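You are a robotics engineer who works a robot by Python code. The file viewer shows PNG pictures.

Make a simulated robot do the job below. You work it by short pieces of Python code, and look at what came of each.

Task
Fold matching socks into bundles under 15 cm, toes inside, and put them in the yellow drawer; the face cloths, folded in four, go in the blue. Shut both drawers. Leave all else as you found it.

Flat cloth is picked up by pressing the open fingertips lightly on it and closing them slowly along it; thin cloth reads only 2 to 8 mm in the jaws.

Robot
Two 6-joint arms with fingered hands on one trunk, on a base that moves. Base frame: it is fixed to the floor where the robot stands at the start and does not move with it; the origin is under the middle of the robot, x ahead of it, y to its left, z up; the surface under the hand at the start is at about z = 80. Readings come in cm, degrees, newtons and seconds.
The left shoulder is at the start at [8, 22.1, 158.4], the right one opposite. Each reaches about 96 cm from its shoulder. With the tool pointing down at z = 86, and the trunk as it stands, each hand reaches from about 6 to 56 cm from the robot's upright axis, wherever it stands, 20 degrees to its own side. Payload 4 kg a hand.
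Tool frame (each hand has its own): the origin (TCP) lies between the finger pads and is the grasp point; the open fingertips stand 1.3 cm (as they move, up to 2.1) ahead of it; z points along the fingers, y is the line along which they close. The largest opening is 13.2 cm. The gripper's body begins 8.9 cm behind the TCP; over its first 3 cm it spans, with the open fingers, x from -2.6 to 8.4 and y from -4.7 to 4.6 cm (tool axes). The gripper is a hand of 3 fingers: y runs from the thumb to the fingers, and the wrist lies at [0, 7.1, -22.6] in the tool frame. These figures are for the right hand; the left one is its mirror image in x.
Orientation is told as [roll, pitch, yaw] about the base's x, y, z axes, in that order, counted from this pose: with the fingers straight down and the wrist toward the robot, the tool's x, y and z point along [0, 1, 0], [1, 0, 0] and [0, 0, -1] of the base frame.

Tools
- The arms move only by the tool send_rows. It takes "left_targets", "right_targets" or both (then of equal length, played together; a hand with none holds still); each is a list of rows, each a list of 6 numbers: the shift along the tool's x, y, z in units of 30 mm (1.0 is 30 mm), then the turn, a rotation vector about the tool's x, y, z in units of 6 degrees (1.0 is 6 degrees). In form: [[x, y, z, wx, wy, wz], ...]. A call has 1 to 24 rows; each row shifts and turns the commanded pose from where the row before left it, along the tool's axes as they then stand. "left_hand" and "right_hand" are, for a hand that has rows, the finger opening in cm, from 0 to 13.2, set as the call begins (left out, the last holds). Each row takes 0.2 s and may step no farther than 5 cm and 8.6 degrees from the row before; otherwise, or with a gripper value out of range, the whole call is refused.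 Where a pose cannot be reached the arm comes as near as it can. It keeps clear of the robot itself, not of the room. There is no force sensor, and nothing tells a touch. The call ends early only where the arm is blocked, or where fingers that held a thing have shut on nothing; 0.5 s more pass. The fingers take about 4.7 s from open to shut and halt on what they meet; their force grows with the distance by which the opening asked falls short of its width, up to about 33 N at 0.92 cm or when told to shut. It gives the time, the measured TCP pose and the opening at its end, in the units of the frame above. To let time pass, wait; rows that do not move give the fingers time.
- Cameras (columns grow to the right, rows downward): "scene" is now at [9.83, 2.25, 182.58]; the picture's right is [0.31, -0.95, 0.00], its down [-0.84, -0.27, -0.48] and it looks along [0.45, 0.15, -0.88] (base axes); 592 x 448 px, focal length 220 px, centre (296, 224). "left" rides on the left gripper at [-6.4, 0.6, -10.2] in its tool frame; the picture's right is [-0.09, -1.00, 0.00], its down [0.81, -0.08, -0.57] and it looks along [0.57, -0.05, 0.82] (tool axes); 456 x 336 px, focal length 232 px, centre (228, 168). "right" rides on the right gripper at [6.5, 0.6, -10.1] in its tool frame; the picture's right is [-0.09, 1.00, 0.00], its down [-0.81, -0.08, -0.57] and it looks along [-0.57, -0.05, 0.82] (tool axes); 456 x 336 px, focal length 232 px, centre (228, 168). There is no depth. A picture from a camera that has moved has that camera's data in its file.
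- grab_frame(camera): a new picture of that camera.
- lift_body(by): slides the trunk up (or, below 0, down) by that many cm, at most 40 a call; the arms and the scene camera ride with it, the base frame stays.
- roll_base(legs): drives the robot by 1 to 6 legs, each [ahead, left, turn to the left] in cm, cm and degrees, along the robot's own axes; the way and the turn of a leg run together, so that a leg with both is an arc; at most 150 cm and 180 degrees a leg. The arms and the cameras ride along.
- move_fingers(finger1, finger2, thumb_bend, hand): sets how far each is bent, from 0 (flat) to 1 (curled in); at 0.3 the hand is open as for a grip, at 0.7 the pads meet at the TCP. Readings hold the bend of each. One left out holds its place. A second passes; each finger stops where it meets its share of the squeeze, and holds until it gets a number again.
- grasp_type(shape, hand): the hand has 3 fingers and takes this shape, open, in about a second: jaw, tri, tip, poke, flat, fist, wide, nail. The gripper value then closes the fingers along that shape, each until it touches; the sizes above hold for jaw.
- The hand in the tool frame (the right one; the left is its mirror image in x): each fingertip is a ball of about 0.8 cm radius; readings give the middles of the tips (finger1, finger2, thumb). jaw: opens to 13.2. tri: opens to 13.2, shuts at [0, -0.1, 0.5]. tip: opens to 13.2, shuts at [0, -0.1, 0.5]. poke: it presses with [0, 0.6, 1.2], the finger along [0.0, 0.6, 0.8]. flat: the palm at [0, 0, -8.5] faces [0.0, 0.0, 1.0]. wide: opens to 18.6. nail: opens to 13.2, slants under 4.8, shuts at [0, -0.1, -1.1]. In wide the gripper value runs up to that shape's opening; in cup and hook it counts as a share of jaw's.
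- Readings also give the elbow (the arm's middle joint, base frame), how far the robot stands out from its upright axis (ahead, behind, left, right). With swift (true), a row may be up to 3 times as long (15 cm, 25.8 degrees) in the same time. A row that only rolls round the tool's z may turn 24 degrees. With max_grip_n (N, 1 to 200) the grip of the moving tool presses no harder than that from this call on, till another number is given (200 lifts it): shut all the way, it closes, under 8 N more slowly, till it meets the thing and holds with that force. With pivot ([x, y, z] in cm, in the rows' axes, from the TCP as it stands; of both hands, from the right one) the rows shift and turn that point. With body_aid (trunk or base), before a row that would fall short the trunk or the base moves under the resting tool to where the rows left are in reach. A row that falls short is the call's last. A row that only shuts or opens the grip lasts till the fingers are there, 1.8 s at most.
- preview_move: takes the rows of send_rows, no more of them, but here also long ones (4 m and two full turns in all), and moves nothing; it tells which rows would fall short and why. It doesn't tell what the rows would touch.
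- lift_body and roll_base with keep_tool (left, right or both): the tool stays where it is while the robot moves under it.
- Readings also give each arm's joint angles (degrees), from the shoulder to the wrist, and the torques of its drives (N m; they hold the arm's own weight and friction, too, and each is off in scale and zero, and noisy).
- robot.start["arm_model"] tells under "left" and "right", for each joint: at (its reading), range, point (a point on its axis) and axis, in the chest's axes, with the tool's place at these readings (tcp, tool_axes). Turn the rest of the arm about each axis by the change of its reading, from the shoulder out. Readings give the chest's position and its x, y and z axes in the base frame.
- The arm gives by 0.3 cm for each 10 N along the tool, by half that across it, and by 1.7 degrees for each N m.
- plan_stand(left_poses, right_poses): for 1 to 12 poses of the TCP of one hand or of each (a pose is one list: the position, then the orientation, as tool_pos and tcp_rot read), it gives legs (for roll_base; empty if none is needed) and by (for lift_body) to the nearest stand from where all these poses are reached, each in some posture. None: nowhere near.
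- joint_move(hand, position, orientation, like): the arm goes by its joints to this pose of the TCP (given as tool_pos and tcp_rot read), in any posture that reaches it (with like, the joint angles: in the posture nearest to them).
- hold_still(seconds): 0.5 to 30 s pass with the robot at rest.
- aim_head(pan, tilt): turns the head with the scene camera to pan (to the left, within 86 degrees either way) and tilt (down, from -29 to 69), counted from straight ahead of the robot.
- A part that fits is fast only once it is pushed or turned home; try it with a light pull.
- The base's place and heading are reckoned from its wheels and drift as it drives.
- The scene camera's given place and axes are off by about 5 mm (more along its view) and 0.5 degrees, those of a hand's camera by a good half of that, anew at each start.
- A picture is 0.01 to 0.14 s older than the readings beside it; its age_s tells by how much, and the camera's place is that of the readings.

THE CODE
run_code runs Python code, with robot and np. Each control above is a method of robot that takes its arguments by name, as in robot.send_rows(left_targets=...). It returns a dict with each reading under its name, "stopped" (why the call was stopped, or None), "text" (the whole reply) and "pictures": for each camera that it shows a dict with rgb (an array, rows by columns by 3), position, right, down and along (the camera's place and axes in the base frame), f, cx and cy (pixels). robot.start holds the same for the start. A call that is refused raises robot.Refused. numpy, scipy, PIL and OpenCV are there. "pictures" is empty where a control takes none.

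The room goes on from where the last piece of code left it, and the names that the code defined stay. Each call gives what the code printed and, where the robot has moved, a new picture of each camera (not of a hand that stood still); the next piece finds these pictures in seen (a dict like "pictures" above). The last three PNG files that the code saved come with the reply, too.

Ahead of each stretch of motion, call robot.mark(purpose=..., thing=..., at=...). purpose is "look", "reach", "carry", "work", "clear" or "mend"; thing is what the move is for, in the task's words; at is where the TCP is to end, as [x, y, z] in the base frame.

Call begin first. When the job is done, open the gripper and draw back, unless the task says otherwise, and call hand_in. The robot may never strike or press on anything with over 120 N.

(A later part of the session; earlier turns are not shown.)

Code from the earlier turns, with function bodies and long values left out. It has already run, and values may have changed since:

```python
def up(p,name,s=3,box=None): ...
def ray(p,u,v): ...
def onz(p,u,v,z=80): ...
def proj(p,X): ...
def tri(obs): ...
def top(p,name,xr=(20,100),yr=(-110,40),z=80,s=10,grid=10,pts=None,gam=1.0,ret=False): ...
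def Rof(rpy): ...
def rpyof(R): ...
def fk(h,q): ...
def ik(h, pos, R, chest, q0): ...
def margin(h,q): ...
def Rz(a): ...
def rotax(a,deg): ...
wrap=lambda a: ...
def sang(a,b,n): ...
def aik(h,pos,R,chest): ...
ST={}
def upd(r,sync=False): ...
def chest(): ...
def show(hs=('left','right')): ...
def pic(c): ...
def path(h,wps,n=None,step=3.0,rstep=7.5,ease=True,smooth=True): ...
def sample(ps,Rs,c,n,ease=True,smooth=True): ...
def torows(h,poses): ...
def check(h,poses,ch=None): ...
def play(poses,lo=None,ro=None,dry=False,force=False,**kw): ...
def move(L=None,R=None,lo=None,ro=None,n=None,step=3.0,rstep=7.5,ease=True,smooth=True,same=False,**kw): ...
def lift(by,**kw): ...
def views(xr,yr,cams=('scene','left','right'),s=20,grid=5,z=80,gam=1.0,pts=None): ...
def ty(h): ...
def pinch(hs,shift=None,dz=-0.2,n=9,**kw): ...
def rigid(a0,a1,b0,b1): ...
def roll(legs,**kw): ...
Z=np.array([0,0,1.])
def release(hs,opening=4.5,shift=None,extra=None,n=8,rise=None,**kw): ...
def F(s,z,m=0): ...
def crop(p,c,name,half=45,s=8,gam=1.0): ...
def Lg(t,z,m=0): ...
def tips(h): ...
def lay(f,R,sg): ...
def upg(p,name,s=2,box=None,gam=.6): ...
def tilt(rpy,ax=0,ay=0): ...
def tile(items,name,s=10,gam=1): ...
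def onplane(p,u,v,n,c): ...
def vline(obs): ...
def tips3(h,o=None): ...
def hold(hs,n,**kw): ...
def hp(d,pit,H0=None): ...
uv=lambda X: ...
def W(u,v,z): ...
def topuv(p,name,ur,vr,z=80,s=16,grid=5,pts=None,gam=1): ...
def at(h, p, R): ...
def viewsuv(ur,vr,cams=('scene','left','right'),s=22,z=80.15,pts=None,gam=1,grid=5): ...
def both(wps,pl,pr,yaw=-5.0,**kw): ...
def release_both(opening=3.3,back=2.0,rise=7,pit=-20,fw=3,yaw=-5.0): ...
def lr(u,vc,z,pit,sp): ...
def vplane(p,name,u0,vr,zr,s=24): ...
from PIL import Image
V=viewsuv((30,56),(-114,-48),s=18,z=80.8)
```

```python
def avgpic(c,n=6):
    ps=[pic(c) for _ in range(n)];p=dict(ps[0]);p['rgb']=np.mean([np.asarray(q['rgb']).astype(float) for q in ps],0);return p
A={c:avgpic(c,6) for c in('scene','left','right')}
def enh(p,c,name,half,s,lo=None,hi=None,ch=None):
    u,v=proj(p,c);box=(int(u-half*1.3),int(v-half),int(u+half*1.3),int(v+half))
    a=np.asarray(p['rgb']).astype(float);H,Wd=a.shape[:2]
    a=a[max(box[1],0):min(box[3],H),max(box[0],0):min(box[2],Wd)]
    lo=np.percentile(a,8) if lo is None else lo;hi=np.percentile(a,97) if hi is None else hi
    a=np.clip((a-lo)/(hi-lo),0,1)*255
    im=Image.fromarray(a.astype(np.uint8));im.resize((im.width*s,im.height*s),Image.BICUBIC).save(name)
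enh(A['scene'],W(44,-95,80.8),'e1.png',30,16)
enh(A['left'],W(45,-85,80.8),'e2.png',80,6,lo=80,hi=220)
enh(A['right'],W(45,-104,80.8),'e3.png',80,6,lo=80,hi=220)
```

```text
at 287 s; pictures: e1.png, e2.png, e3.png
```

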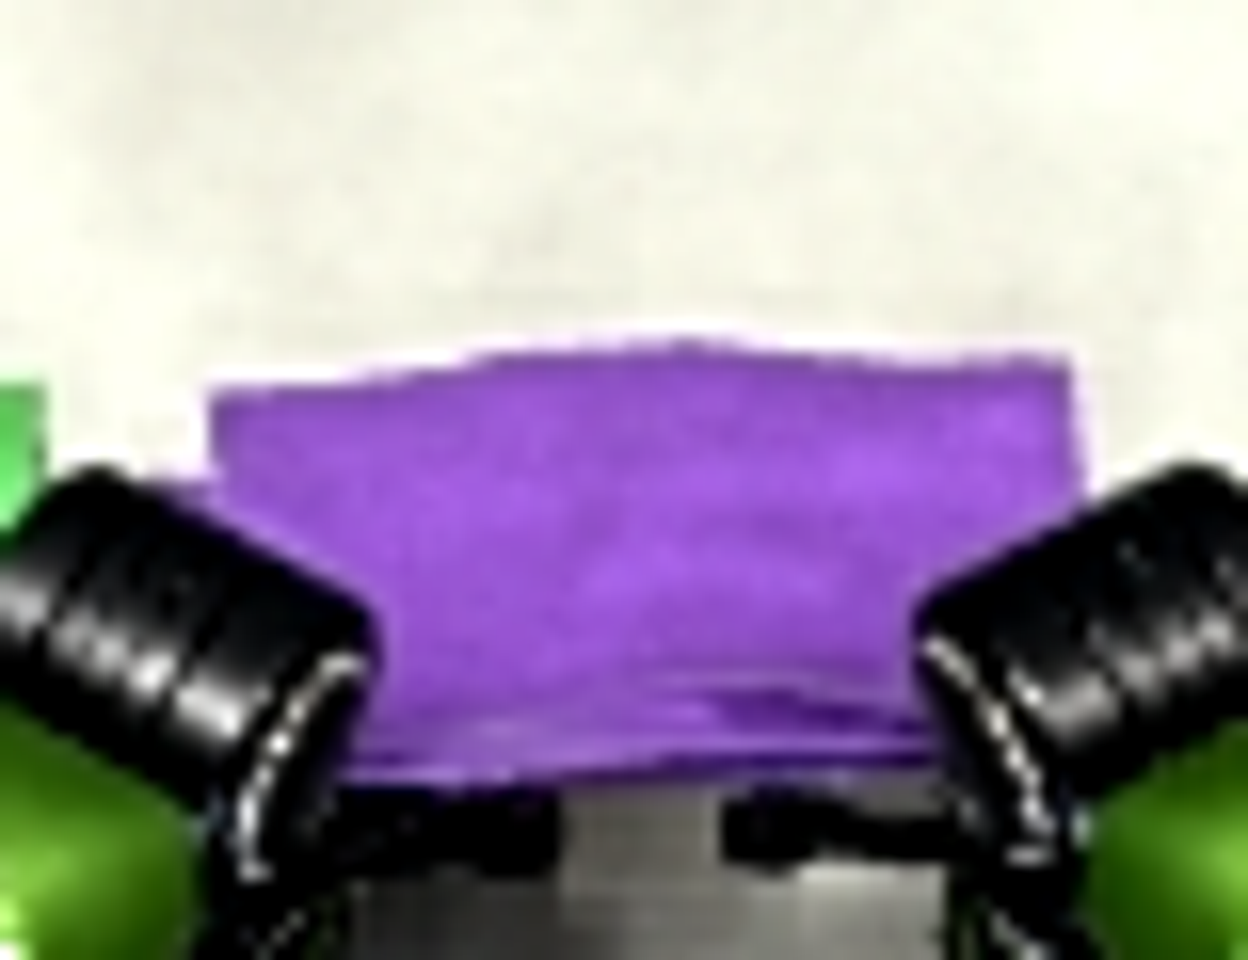

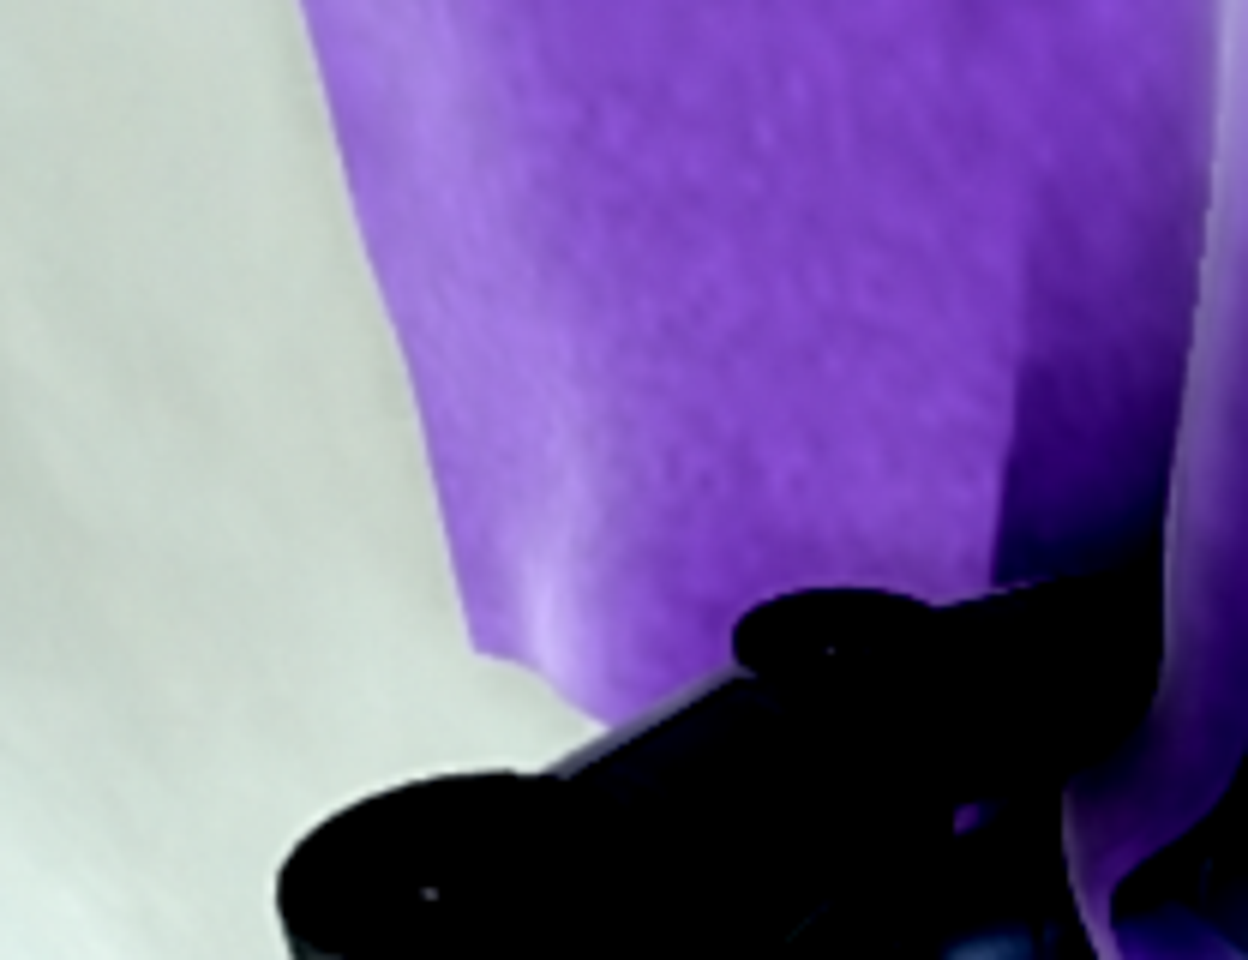

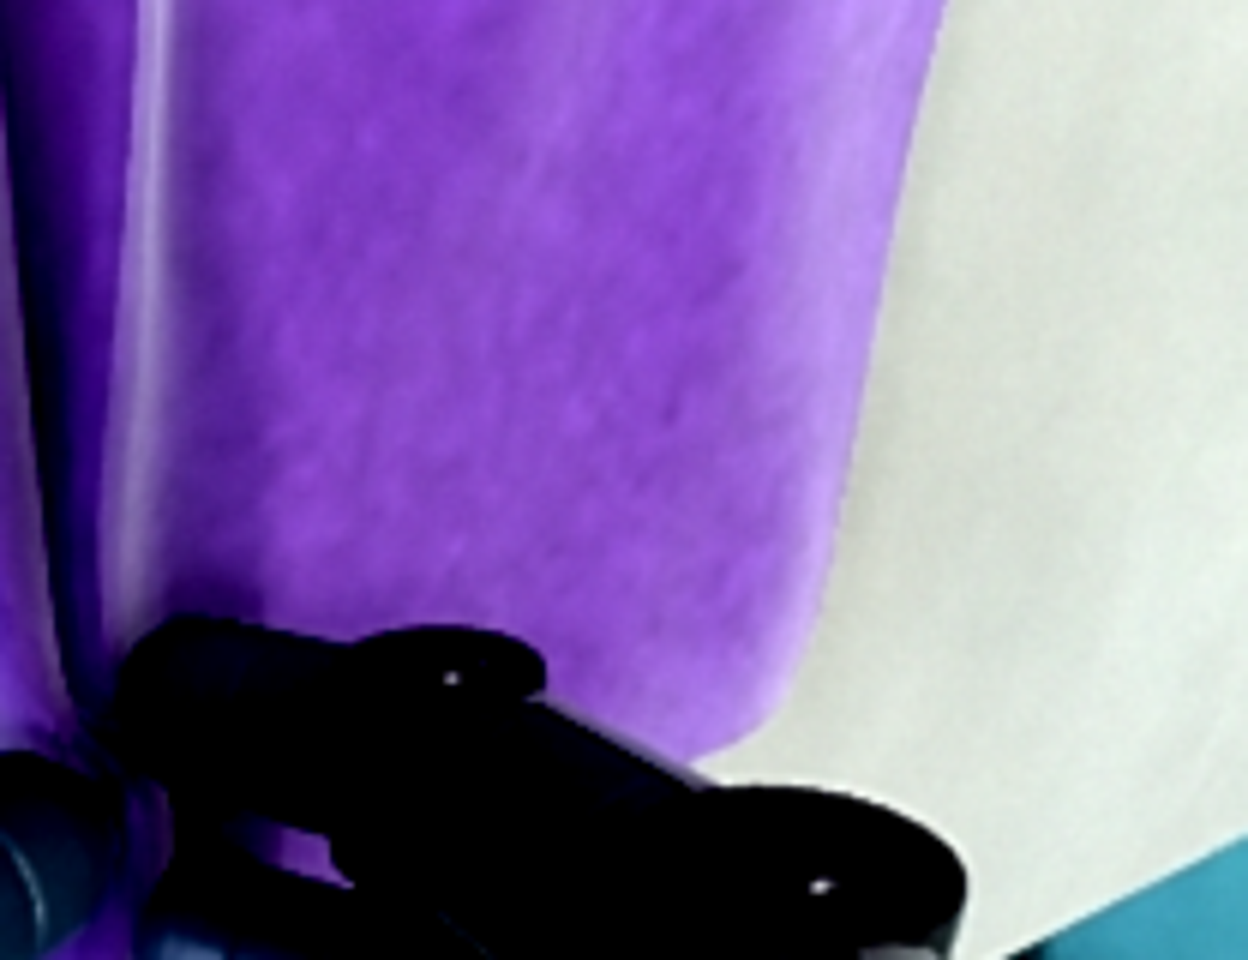

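```python
robot.mark(purpose='clear',thing='purple face cloth',at=list(W(39,-95,90)))
r=release_both(opening=3.4,yaw=-6.5)
print(r.get('stopped'));show()
V=viewsuv((30,56),(-114,-70),s=24,z=80.8)
```

```text
left: n=12 slack 15.1 margin 12 jump 6 elbowz 120 q6 [-103,-81] q7 [26,31] end [ -25.  -15.    0.  100.    9. -103.   26.]
  right: n=12 slack 15.1 margin 12 jump 6 elbowz 120 q6 [-103,-81] q7 [26,31] end [ -25.  -15.    0.  100.    9. -103.   26.]
None
left [29.03, -88.59, 89.82] [0.3, -19.9, -6.8] cmd [ 29.17 -88.47  89.75] open 3.52 q [-26.4, -15.4, 0.0, 100.2, 8.6, -102.9, 26.7] tq [1.65, 4.6, 1.43, 6.74, -0.06, -0.14, -0.04] tips [[-1.16, 2.67, 0.5], [1.21, 2.46, 0.52], [0.01, -2.68, 0.37]]
right [26.72, -109.37, 89.73] [0.2, -19.8, -6.3] cmd [  26.82 -109.14   89.75] open 3.38 q [-24.3, -16.1, 0.0, 100.6, 8.5, -102.8, 24.8] tq [0.36, 3.48, 0.49, 7.56, -0.14, -0.26, -0.1] tips [[1.26, 2.45, 0.52], [-1.23, 2.53, 0.62], [0.09, -2.59, 0.43]]
t 289.7 base [-6.0, -94.94, -6.3] chest [-5.42, -94.88, 157.51]
at 290 s; pictures: scene, right, left, v_scene.png, v_left.png, v_right.png
```

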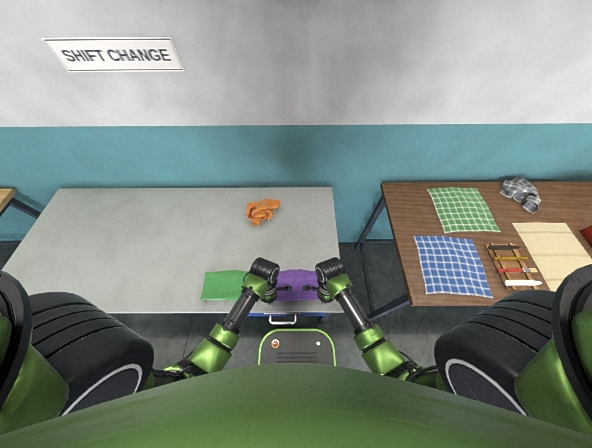

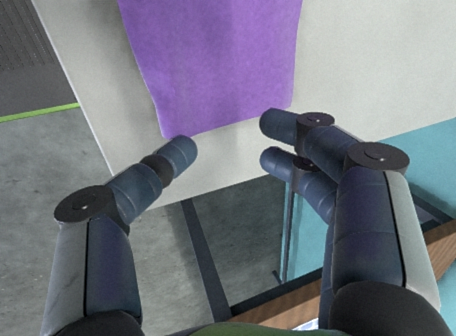

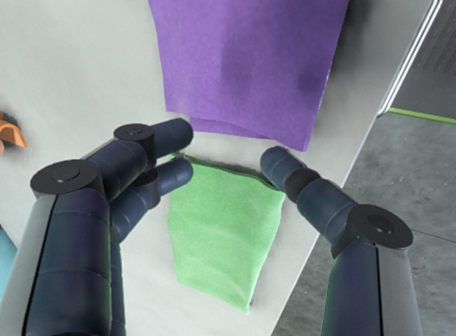

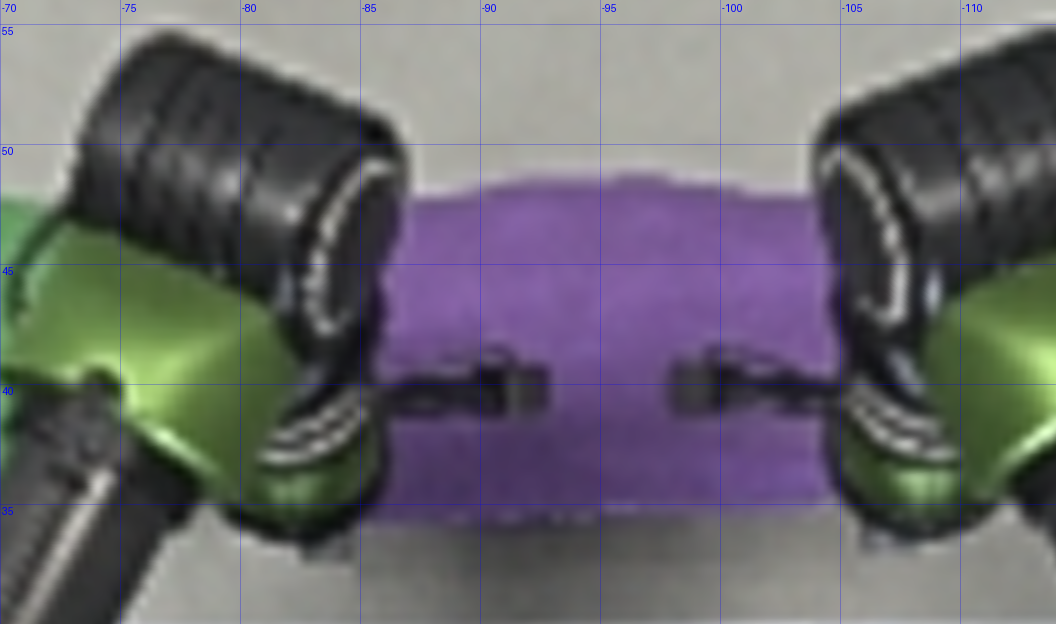

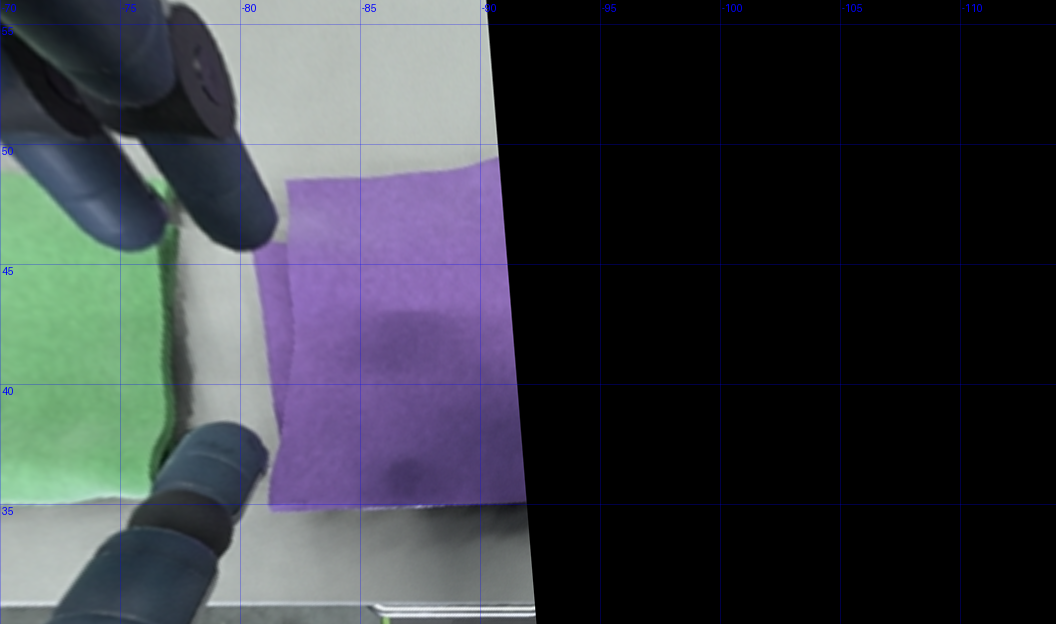

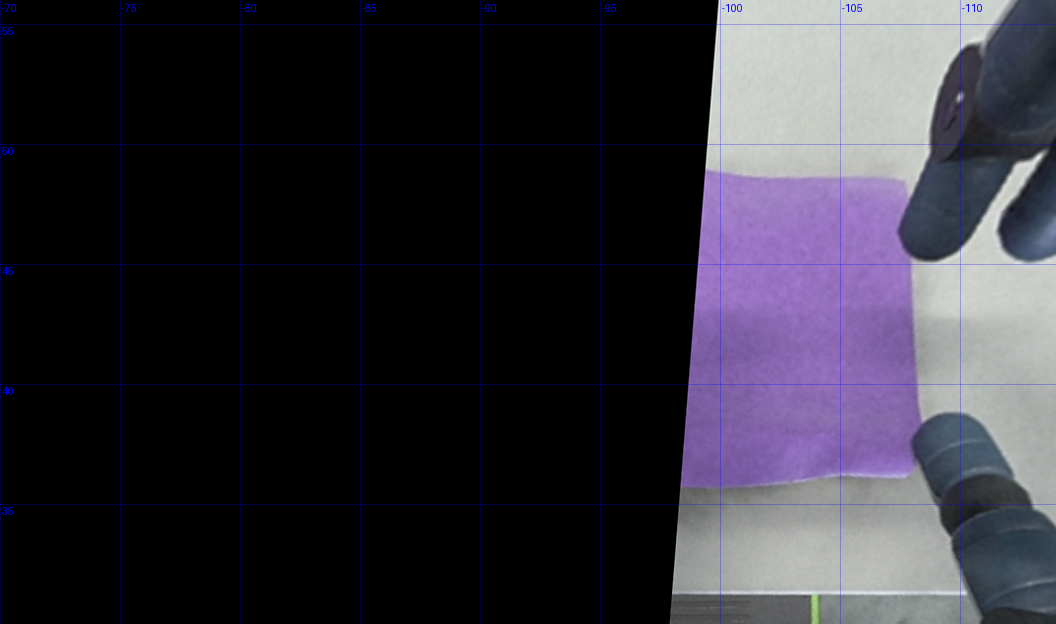

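```python
A={c:avgpic(c,4) for c in('left','right')}
topuv(A['left'],'a.png',(33,51),(-90,-74),z=80.5,s=55,grid=1)
topuv(A['right'],'b.png',(33,51),(-112,-98),z=80.7,s=55,grid=1)
for yaw in(0,10,22,30):
  for pit in(3,0,-5):
    for z in(81.8,84):
        q,m,sl,el=aik('left',W(41.3,-81.6,z),Rof([0,pit,yaw]),chest())[0]
        print(yaw,pit,z,q.round(),round(m,1))
```

```text
0 3 81.8 [ -12.    5.    0.   62.   13. -108.   18.] 6.5
0 3 84 [ -12.    3.    0.   68.   14. -113.   19.] 2.1
0 0 81.8 [ -13.    3.    0.   66.   13. -107.   18.] 8.3
0 0 84 [ -13.    1.    0.   72.   13. -111.   19.] 4.0
0 -5 81.8 [ -14.   -1.    0.   71.   12. -103.   19.] 11.7
0 -5 84 [ -14.   -2.    0.   76.   12. -107.   20.] 7.6
10 3 81.8 [ -10.    4.    0.   63.   19. -107.   25.] 8.3
10 3 84 [ -10.    2.    0.   69.   19. -111.   27.] 4.1
10 0 81.8 [ -11.    2.    0.   66.   18. -105.   26.] 10.1
10 0 84 [ -11.    1.    0.   72.   18. -109.   28.] 6.0
10 -5 81.8 [ -12.   -1.    0.   71.   16. -101.   27.] 13.6
10 -5 84 [ -12.   -3.    0.   77.   17. -105.   29.] 9.7
22 3 81.8 [  -8.    3.    0.   65.   24. -104.   34.] 11.3
22 3 84 [  -8.    1.    0.   71.   25. -108.   36.] 7.3
22 0 81.8 [  -9.    1.    0.   68.   23. -102.   35.] 13.2
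22 0 84 [  -9.   -1.    0.   74.   24. -106.   37.] 9.3
22 -5 81.8 [-11.  -2.   0.  72.  22. -98.  37.] 16.8
22 -5 84 [ -11.   -4.    0.   78.   22. -102.   39.] 12.9
30 3 81.8 [  -6.    2.    0.   66.   28. -101.   40.] 13.8
30 3 84 [  -6.   -0.    0.   72.   29. -105.   42.] 10.0
30 0 81.8 [ -8.  -0.   0.  69.  27. -99.  41.] 15.8
30 0 84 [  -8.   -2.    0.   75.   27. -103.   43.] 12.0
30 -5 81.8 [-10.  -3.   0.  73.  25. -96.  43.] 19.3
30 -5 84 [-10.  -4.   0.  79.  25. -99.  45.] 15.6
at 290 s; pictures: a.png, b.png
```

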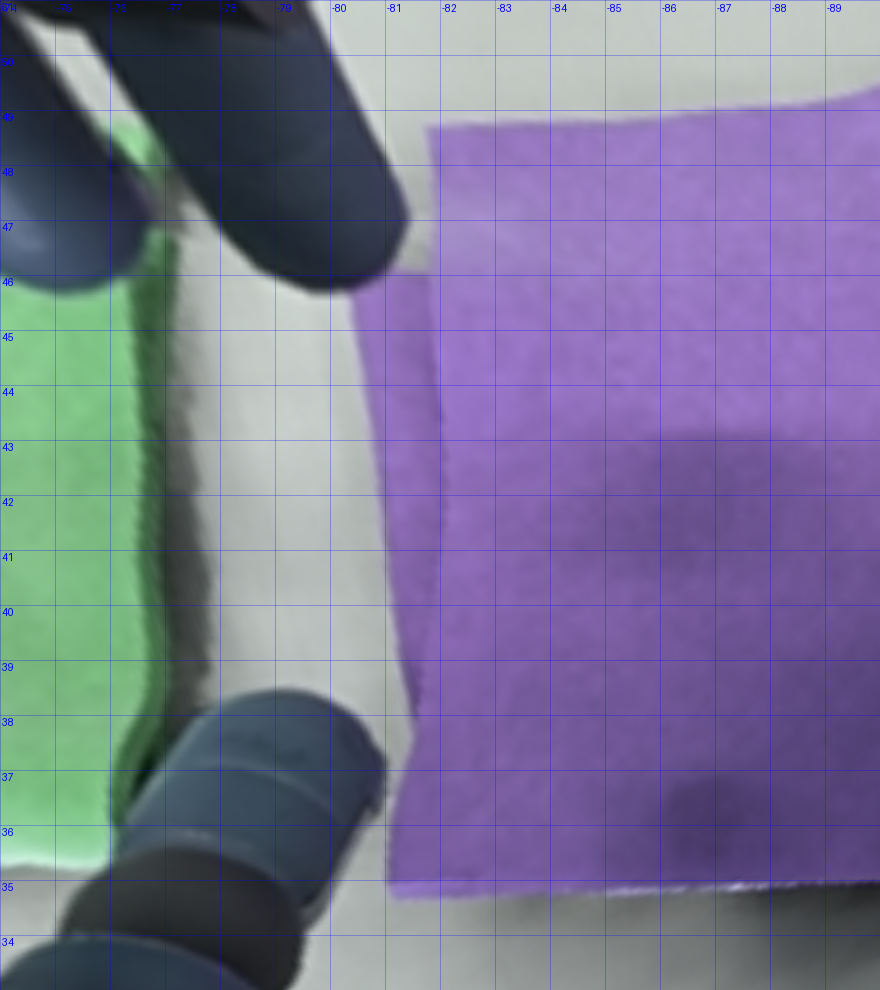

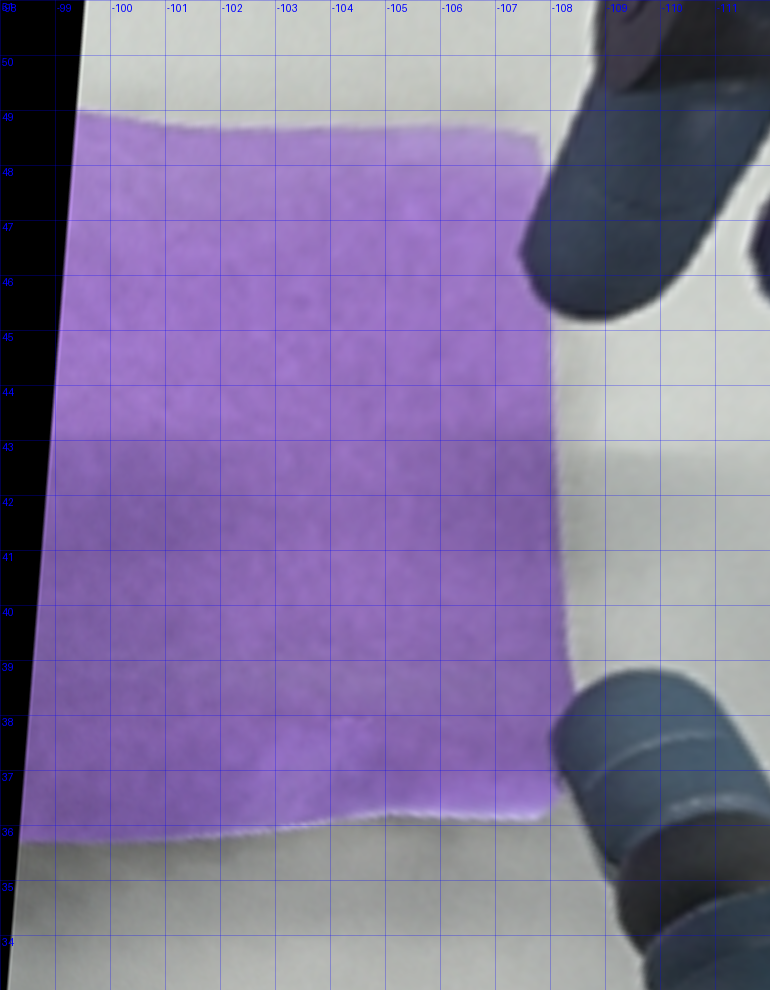

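```python
def poseAT(Auv,Tuv,z,pit):
    a=np.array(Auv,float);t=np.array(Tuv,float);d=a-t;D=np.linalg.norm(d);y=np.sqrt(D*D-1.44)
    ang=np.degrees(np.arctan2(d[1],d[0])+np.arctan2(1.2,y));ey=np.array([np.cos(np.radians(ang)),np.sin(np.radians(ang))])
    c=t+ey*y/2
    return W(c[0],c[1],z),Rof([0,pit,ang-6.5]),y-1.6,ang
Auv=(44.7,-81.25);Tuv=(38.2,-83.7)
p,R,o,ang=poseAT(Auv,Tuv,83.7,1.5);print(uv(p),o,ang)
robot.mark(purpose='mend',thing='purple face cloth: square its skewed corner',at=list(p-Z*2))
r=move(L=[(p,R)],lo=round(o,2),n=6)
show(['left'])
def tipsw(h):
    p=np.array(ST[h+'_tool_pos']);R=Rof(ST[h+'_tcp_rot']);return [p+R@np.array(t) for t in ST[h+'_fingertips']]
T=tipsw('left');print([uv(t).round(2) for t in T])
P=avgpic('left',3)
topuv(P,'a.png',(33,51),(-90,-74),z=80.5,s=55,grid=1,pts=[t*[1,1,0]+Z*80.5 for t in T])
```

```text
[ 41.1 -82.   83.7] 5.241966091702006 30.600408355892508
  left: n=6 slack 9.7 margin 9 jump 6 elbowz 120 q6 [-106,-104] q7 [27,38] end [  -9.   -0.    0.   72.   26. -105.   38.]
left [31.47, -86.24, 83.81] [-0.1, 1.6, 24.3] cmd [ 31.6  -86.09  83.7 ] open 5.22 q [-9.2, -0.8, 0.0, 73.6, 26.2, -105.4, 39.2] tq [2.45, 9.65, 1.42, 5.98, 0.45, -0.36, -0.05] tips [[-1.22, 3.37, 0.47], [1.16, 3.38, 0.48], [0.04, -3.43, 0.36]]
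t 291.4 base [-6.0, -94.94, -6.3] chest [-5.34, -94.87, 157.51]
[array([ 44.5, -81.5,  83.2]), array([ 43.3, -79.4,  83.2]), array([ 38.1, -83.9,  83.5])]
at 291 s; pictures: scene, left, a.png
```

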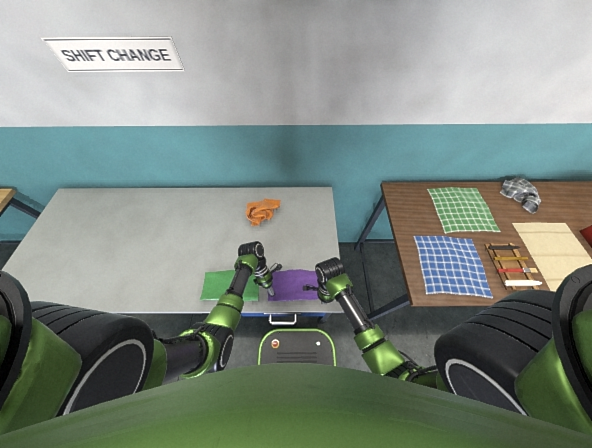

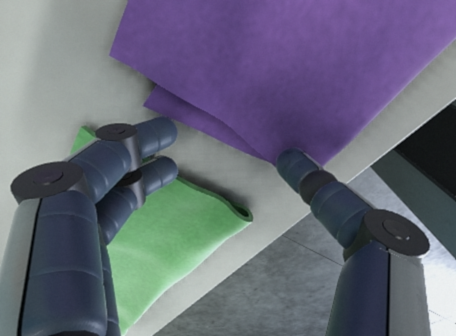

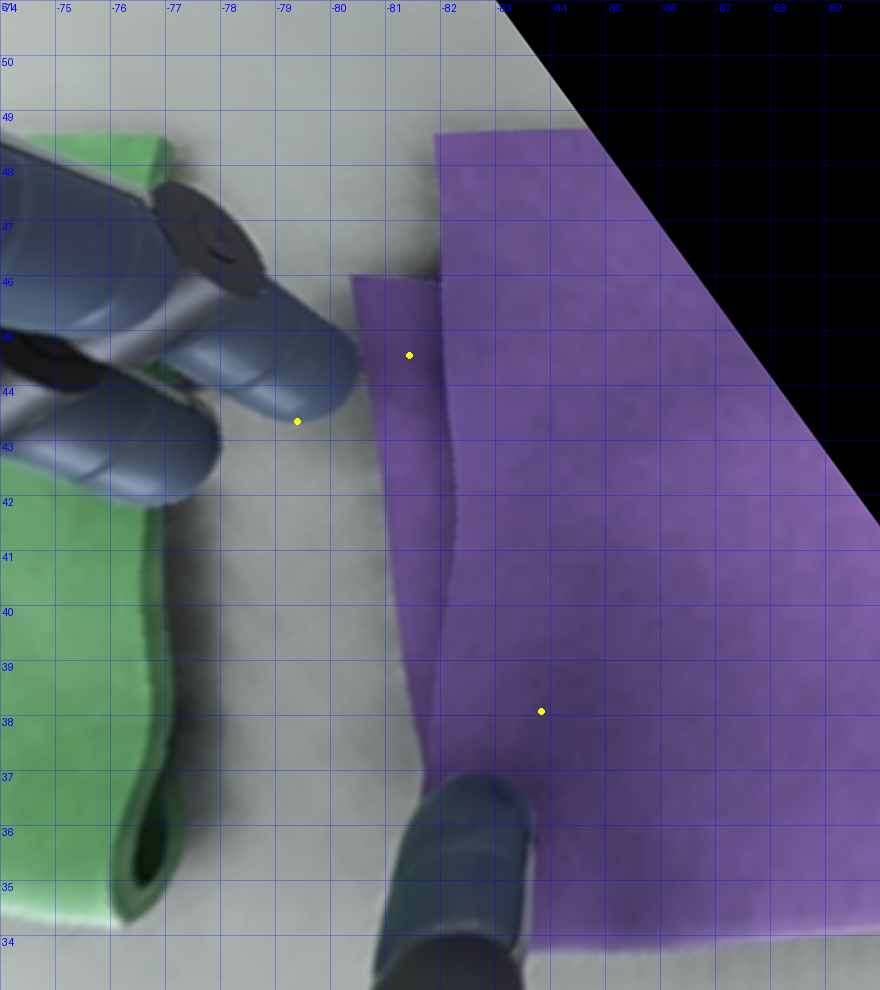

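```python
from PIL import ImageDraw
def overlay(P,name,pts=(),circ=(),box=None,s=6,gam=.7):
    a=(255*(np.clip(np.asarray(P['rgb']),0,255)/255.)**gam).astype(np.uint8);im=Image.fromarray(a)
    box=box or (0,0,im.width,im.height);im=im.crop(box);im=im.resize((im.width*s,im.height*s),Image.BICUBIC);d=ImageDraw.Draw(im)
    for X in pts:
        u,v=proj(P,X);u=(u-box[0]+.5)*s;v=(v-box[1]+.5)*s;d.ellipse([u-4,v-4,u+4,v+4],fill=(255,255,0))
    for X in circ:
        u,v=proj(P,X);dep=(np.array(X)-np.array(P['position']))@np.array(P['along']);rr=.8*P['f']/dep*s;u=(u-box[0]+.5)*s;v=(v-box[1]+.5)*s
        d.ellipse([u-rr,v-rr,u+rr,v+rr],outline=(255,0,0))
    im.save(name)
overlay(P,'a.png',pts=[t*[1,1,0]+Z*80.4 for t in T],circ=T,box=(100,40,340,220),s=5)
print(uv(P['position']))
```

```text
[ 45.1 -87.1  94. ]
at 291 s; pictures: a.png
```

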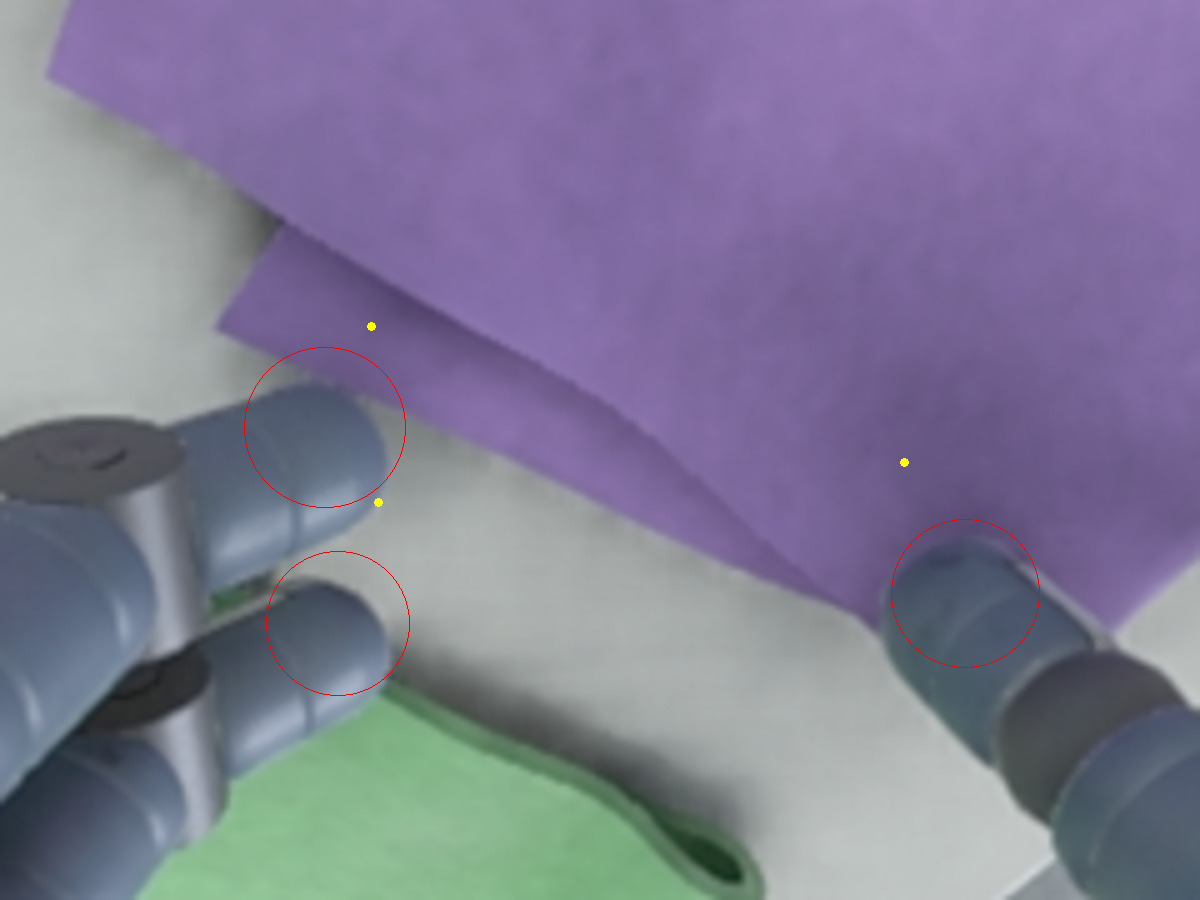

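```python
p,R,o,ang=poseAT((44.75,-81.3),Tuv,81.55,1.5)
robot.mark(purpose='mend',thing='purple face cloth: square its skewed corner',at=list(p))
r=move(L=[(p,R)],n=3);show(['left'])
P0=pic('left')
poses=[]
for i in range(1,6):
    f=min(1,i/4.2);pp,RR,o2,_=poseAT((44.75,-81.3),(38.2-2.3*f,-83.7+.3*f),81.55,1.5);poses.append((pp,RR))
r=play({'left':poses},lo=round(o2,2));show(['left'])
P=pic('left')
overlay(P0,'a.png',box=(60,20,380,260),s=4);overlay(P,'b.png',box=(60,20,380,260),s=4)
topuv(P,'c.png',(31,51),(-92,-74),z=80.5,s=50,grid=1)
```

```text
left: n=3 slack 7.9 margin 11 jump 2 elbowz 120 q6 [-104,-102] q7 [36,38] end [  -9.    2.    0.   66.   25. -102.   36.]
left [31.52, -86.23, 81.74] [-0.1, 1.7, 23.8] cmd [ 31.63 -86.11  81.55] open 5.25 q [-9.2, 1.1, 0.0, 67.6, 25.5, -101.9, 37.0] tq [2.08, 8.24, 1.38, 4.64, 0.17, 0.18, -0.29] tips [[-1.22, 3.37, 0.47], [1.16, 3.38, 0.48], [0.04, -3.43, 0.36]]
t 292.6 base [-6.0, -94.94, -6.2] chest [-5.43, -94.87, 157.52]
  left: n=5 slack 7.9 margin 11 jump 2 elbowz 120 q6 [-104,-102] q7 [30,34] end [ -10.    1.    0.   67.   21. -104.   30.]
left [30.49, -85.97, 81.64] [0.1, 1.5, 14.5] cmd [ 30.59 -85.8   81.55] open 4.05 q [-11.0, 0.5, 0.0, 68.2, 21.1, -104.6, 30.5] tq [2.5, 9.42, 1.46, 5.35, 0.08, -0.13, -0.18] tips [[-1.12, 2.6, 0.39], [1.19, 2.48, 0.33], [0.01, -2.68, 0.28]]
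t 294.3 base [-6.0, -94.94, -6.2] chest [-5.38, -94.88, 157.51]
at 294 s; pictures: scene, left, a.png, b.png, c.png
```

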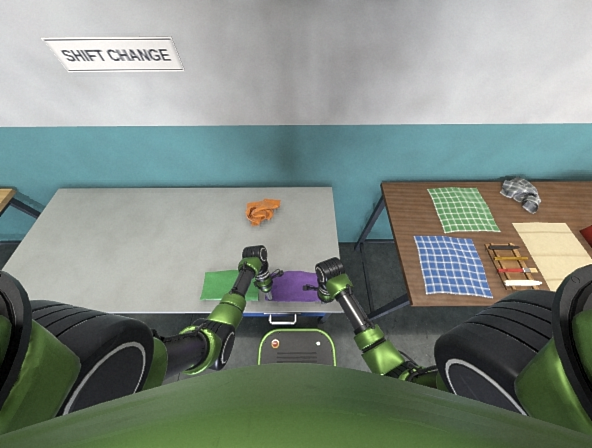

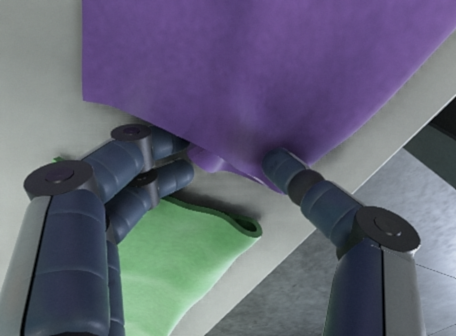

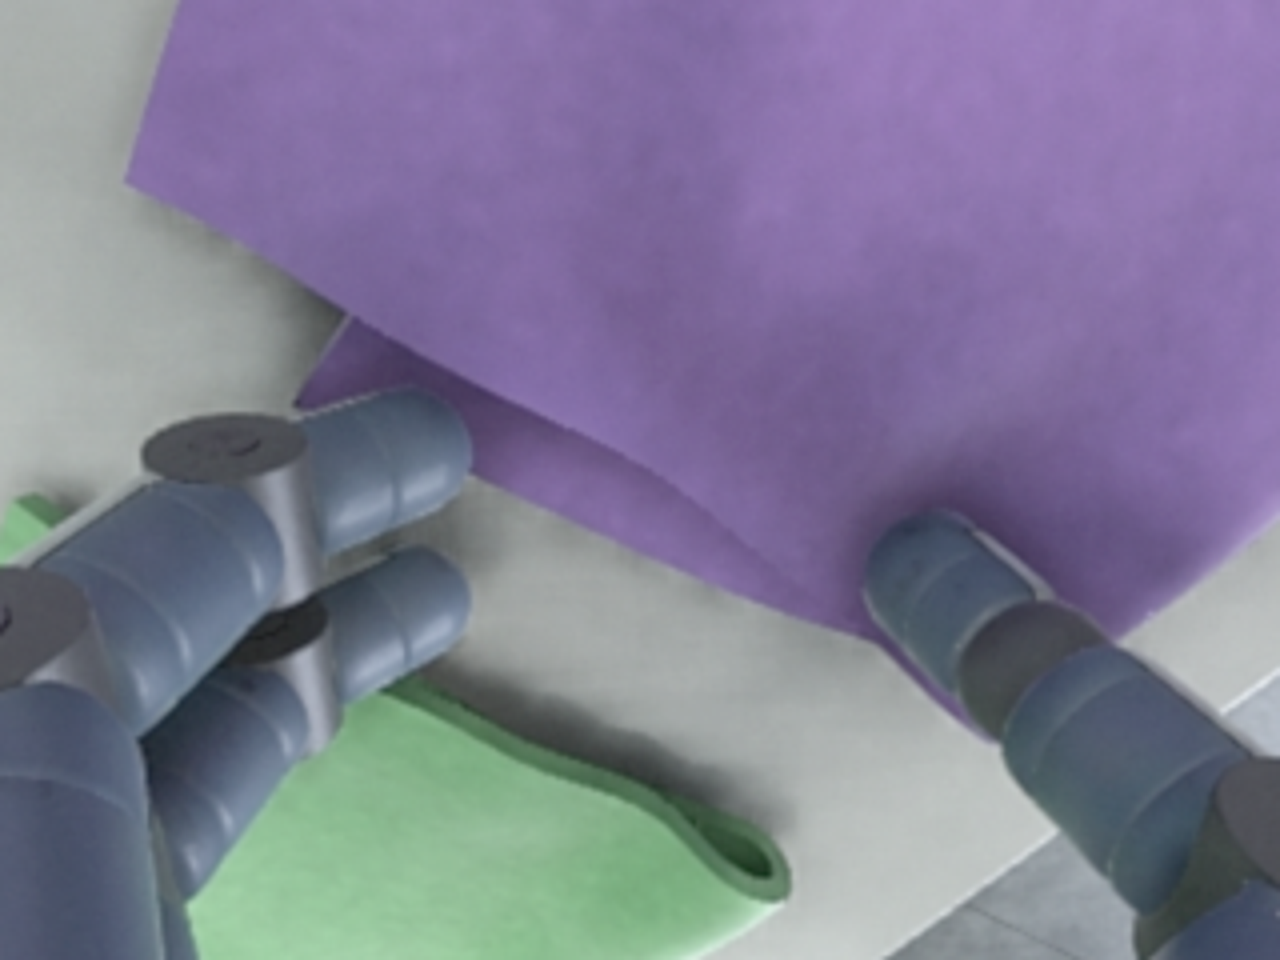

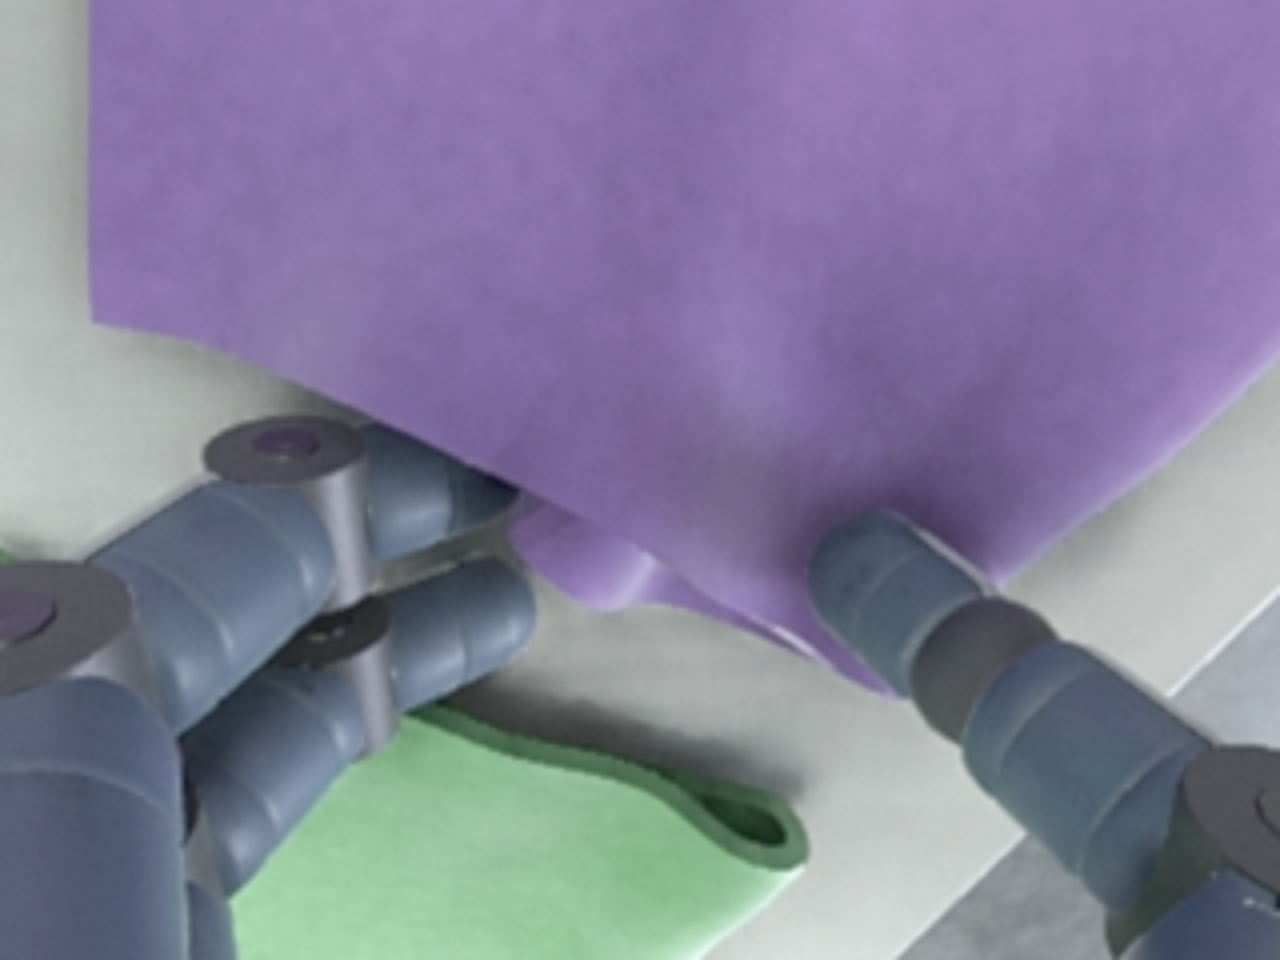

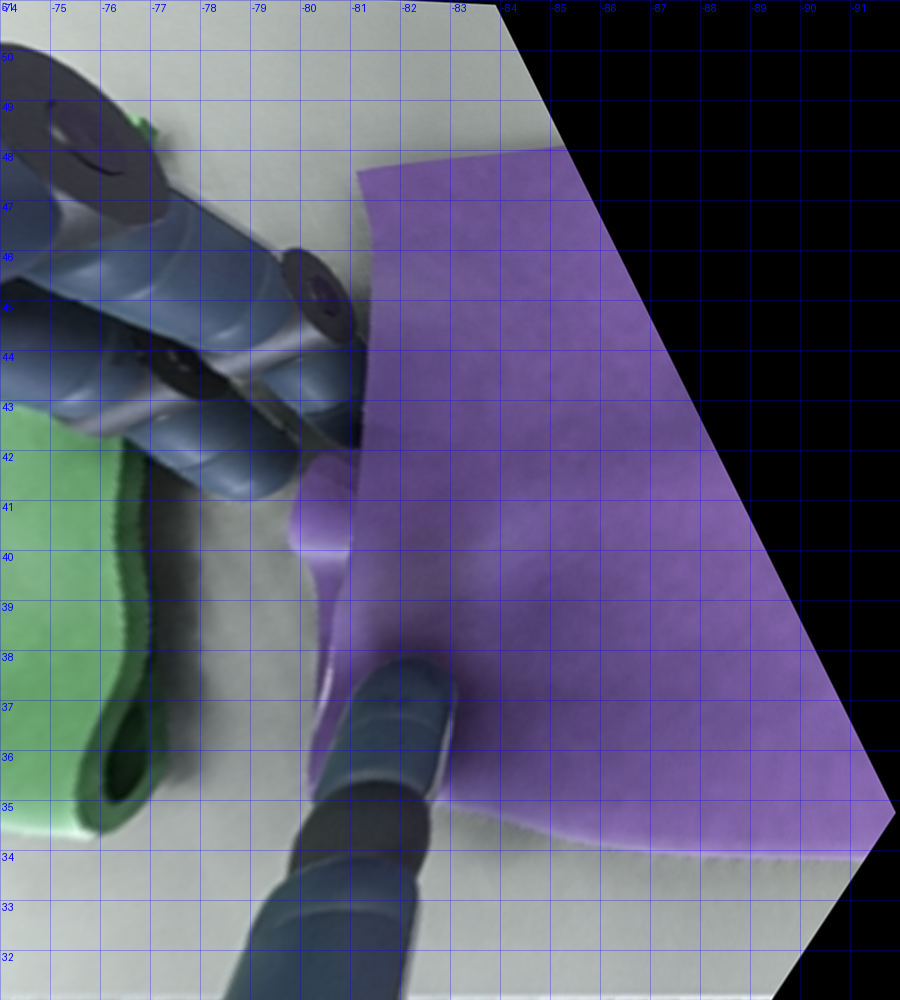

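```python
print(o2, r.get('stopped'));print(r['text'][:2500])
g=robot.grab_frame(camera='left');print({k:v for k,v in g.items() if 'left' in k})
```

```text
7.416235356289228 None
time: 294.3
left_tool_pos: [30.49, -85.97, 81.64]
left_tcp_rot: [0.1, 1.5, 14.5]
left_opening: 4.05
left_shape: jaw
left_bend: [0.6, 0.6, 0.57]
left_fingertips: [[-1.12, 2.6, 0.39], [1.19, 2.48, 0.33], [0.01, -2.68, 0.28]]
left_joint angles: [-11.0, 0.5, 0.0, 68.2, 21.1, -104.6, 30.5]
left_joint torques: [2.5, 9.42, 1.46, 5.35, 0.08, -0.13, -0.18]
left_elbow: [8.7, -75.0, 120.1]
right_tool_pos: [26.76, -109.37, 89.72]
right_tcp_rot: [0.2, -19.9, -6.3]
right_opening: 3.38
right_shape: jaw
right_bend: [0.6, 0.6, 0.6]
right_fingertips: [[1.26, 2.45, 0.52], [-1.23, 2.53, 0.62], [0.09, -2.59, 0.43]]
right_joint angles: [-24.3, -16.1, 0.0, 100.6, 8.5, -102.8, 24.9]
right_joint torques: [0.48, 3.27, 0.33, 7.93, -0.07, -0.19, -0.17]
right_elbow: [-6.4, -119.8, 120.4]
left joints allow a turn about the tool's z of: [210.0, -130.0]
trunk travel left (down, up): [-82.8, 1.2]
robot x, y, heading: [-6.0, -94.94, -6.2]
stands out: [48.0, 29.0, 30.0, 32.0]
chest position: [-5.38, -94.88, 157.51]
chest axes: [[0.9941, -0.1089, -0.0011], [0.1089, 0.9941, 0.0001], [0.0011, -0.0002, 1.0]]
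head pan, tilt: [0.0, 60.0]
{}
at 294 s; pictures: none, as the robot has not moved
```

```python
T=tipsw('left');print([uv(t).round(2) for t in T])
P=avgpic('left',3);Q=avgpic('scene',4)
overlay(P,'a.png',circ=T,box=(120,100,320,230),s=6,gam=.6)
enh(Q,W(42,-86,80.8),'b.png',24,18)
overlay(avgpic('right',2),'c.png',s=2)
```

```text
[array([ 42.8, -82.1,  81.2]), array([ 41.9, -80. ,  81.2]), array([ 37.5, -82.9,  81.4])]
at 294 s; pictures: a.png, b.png, c.png
```

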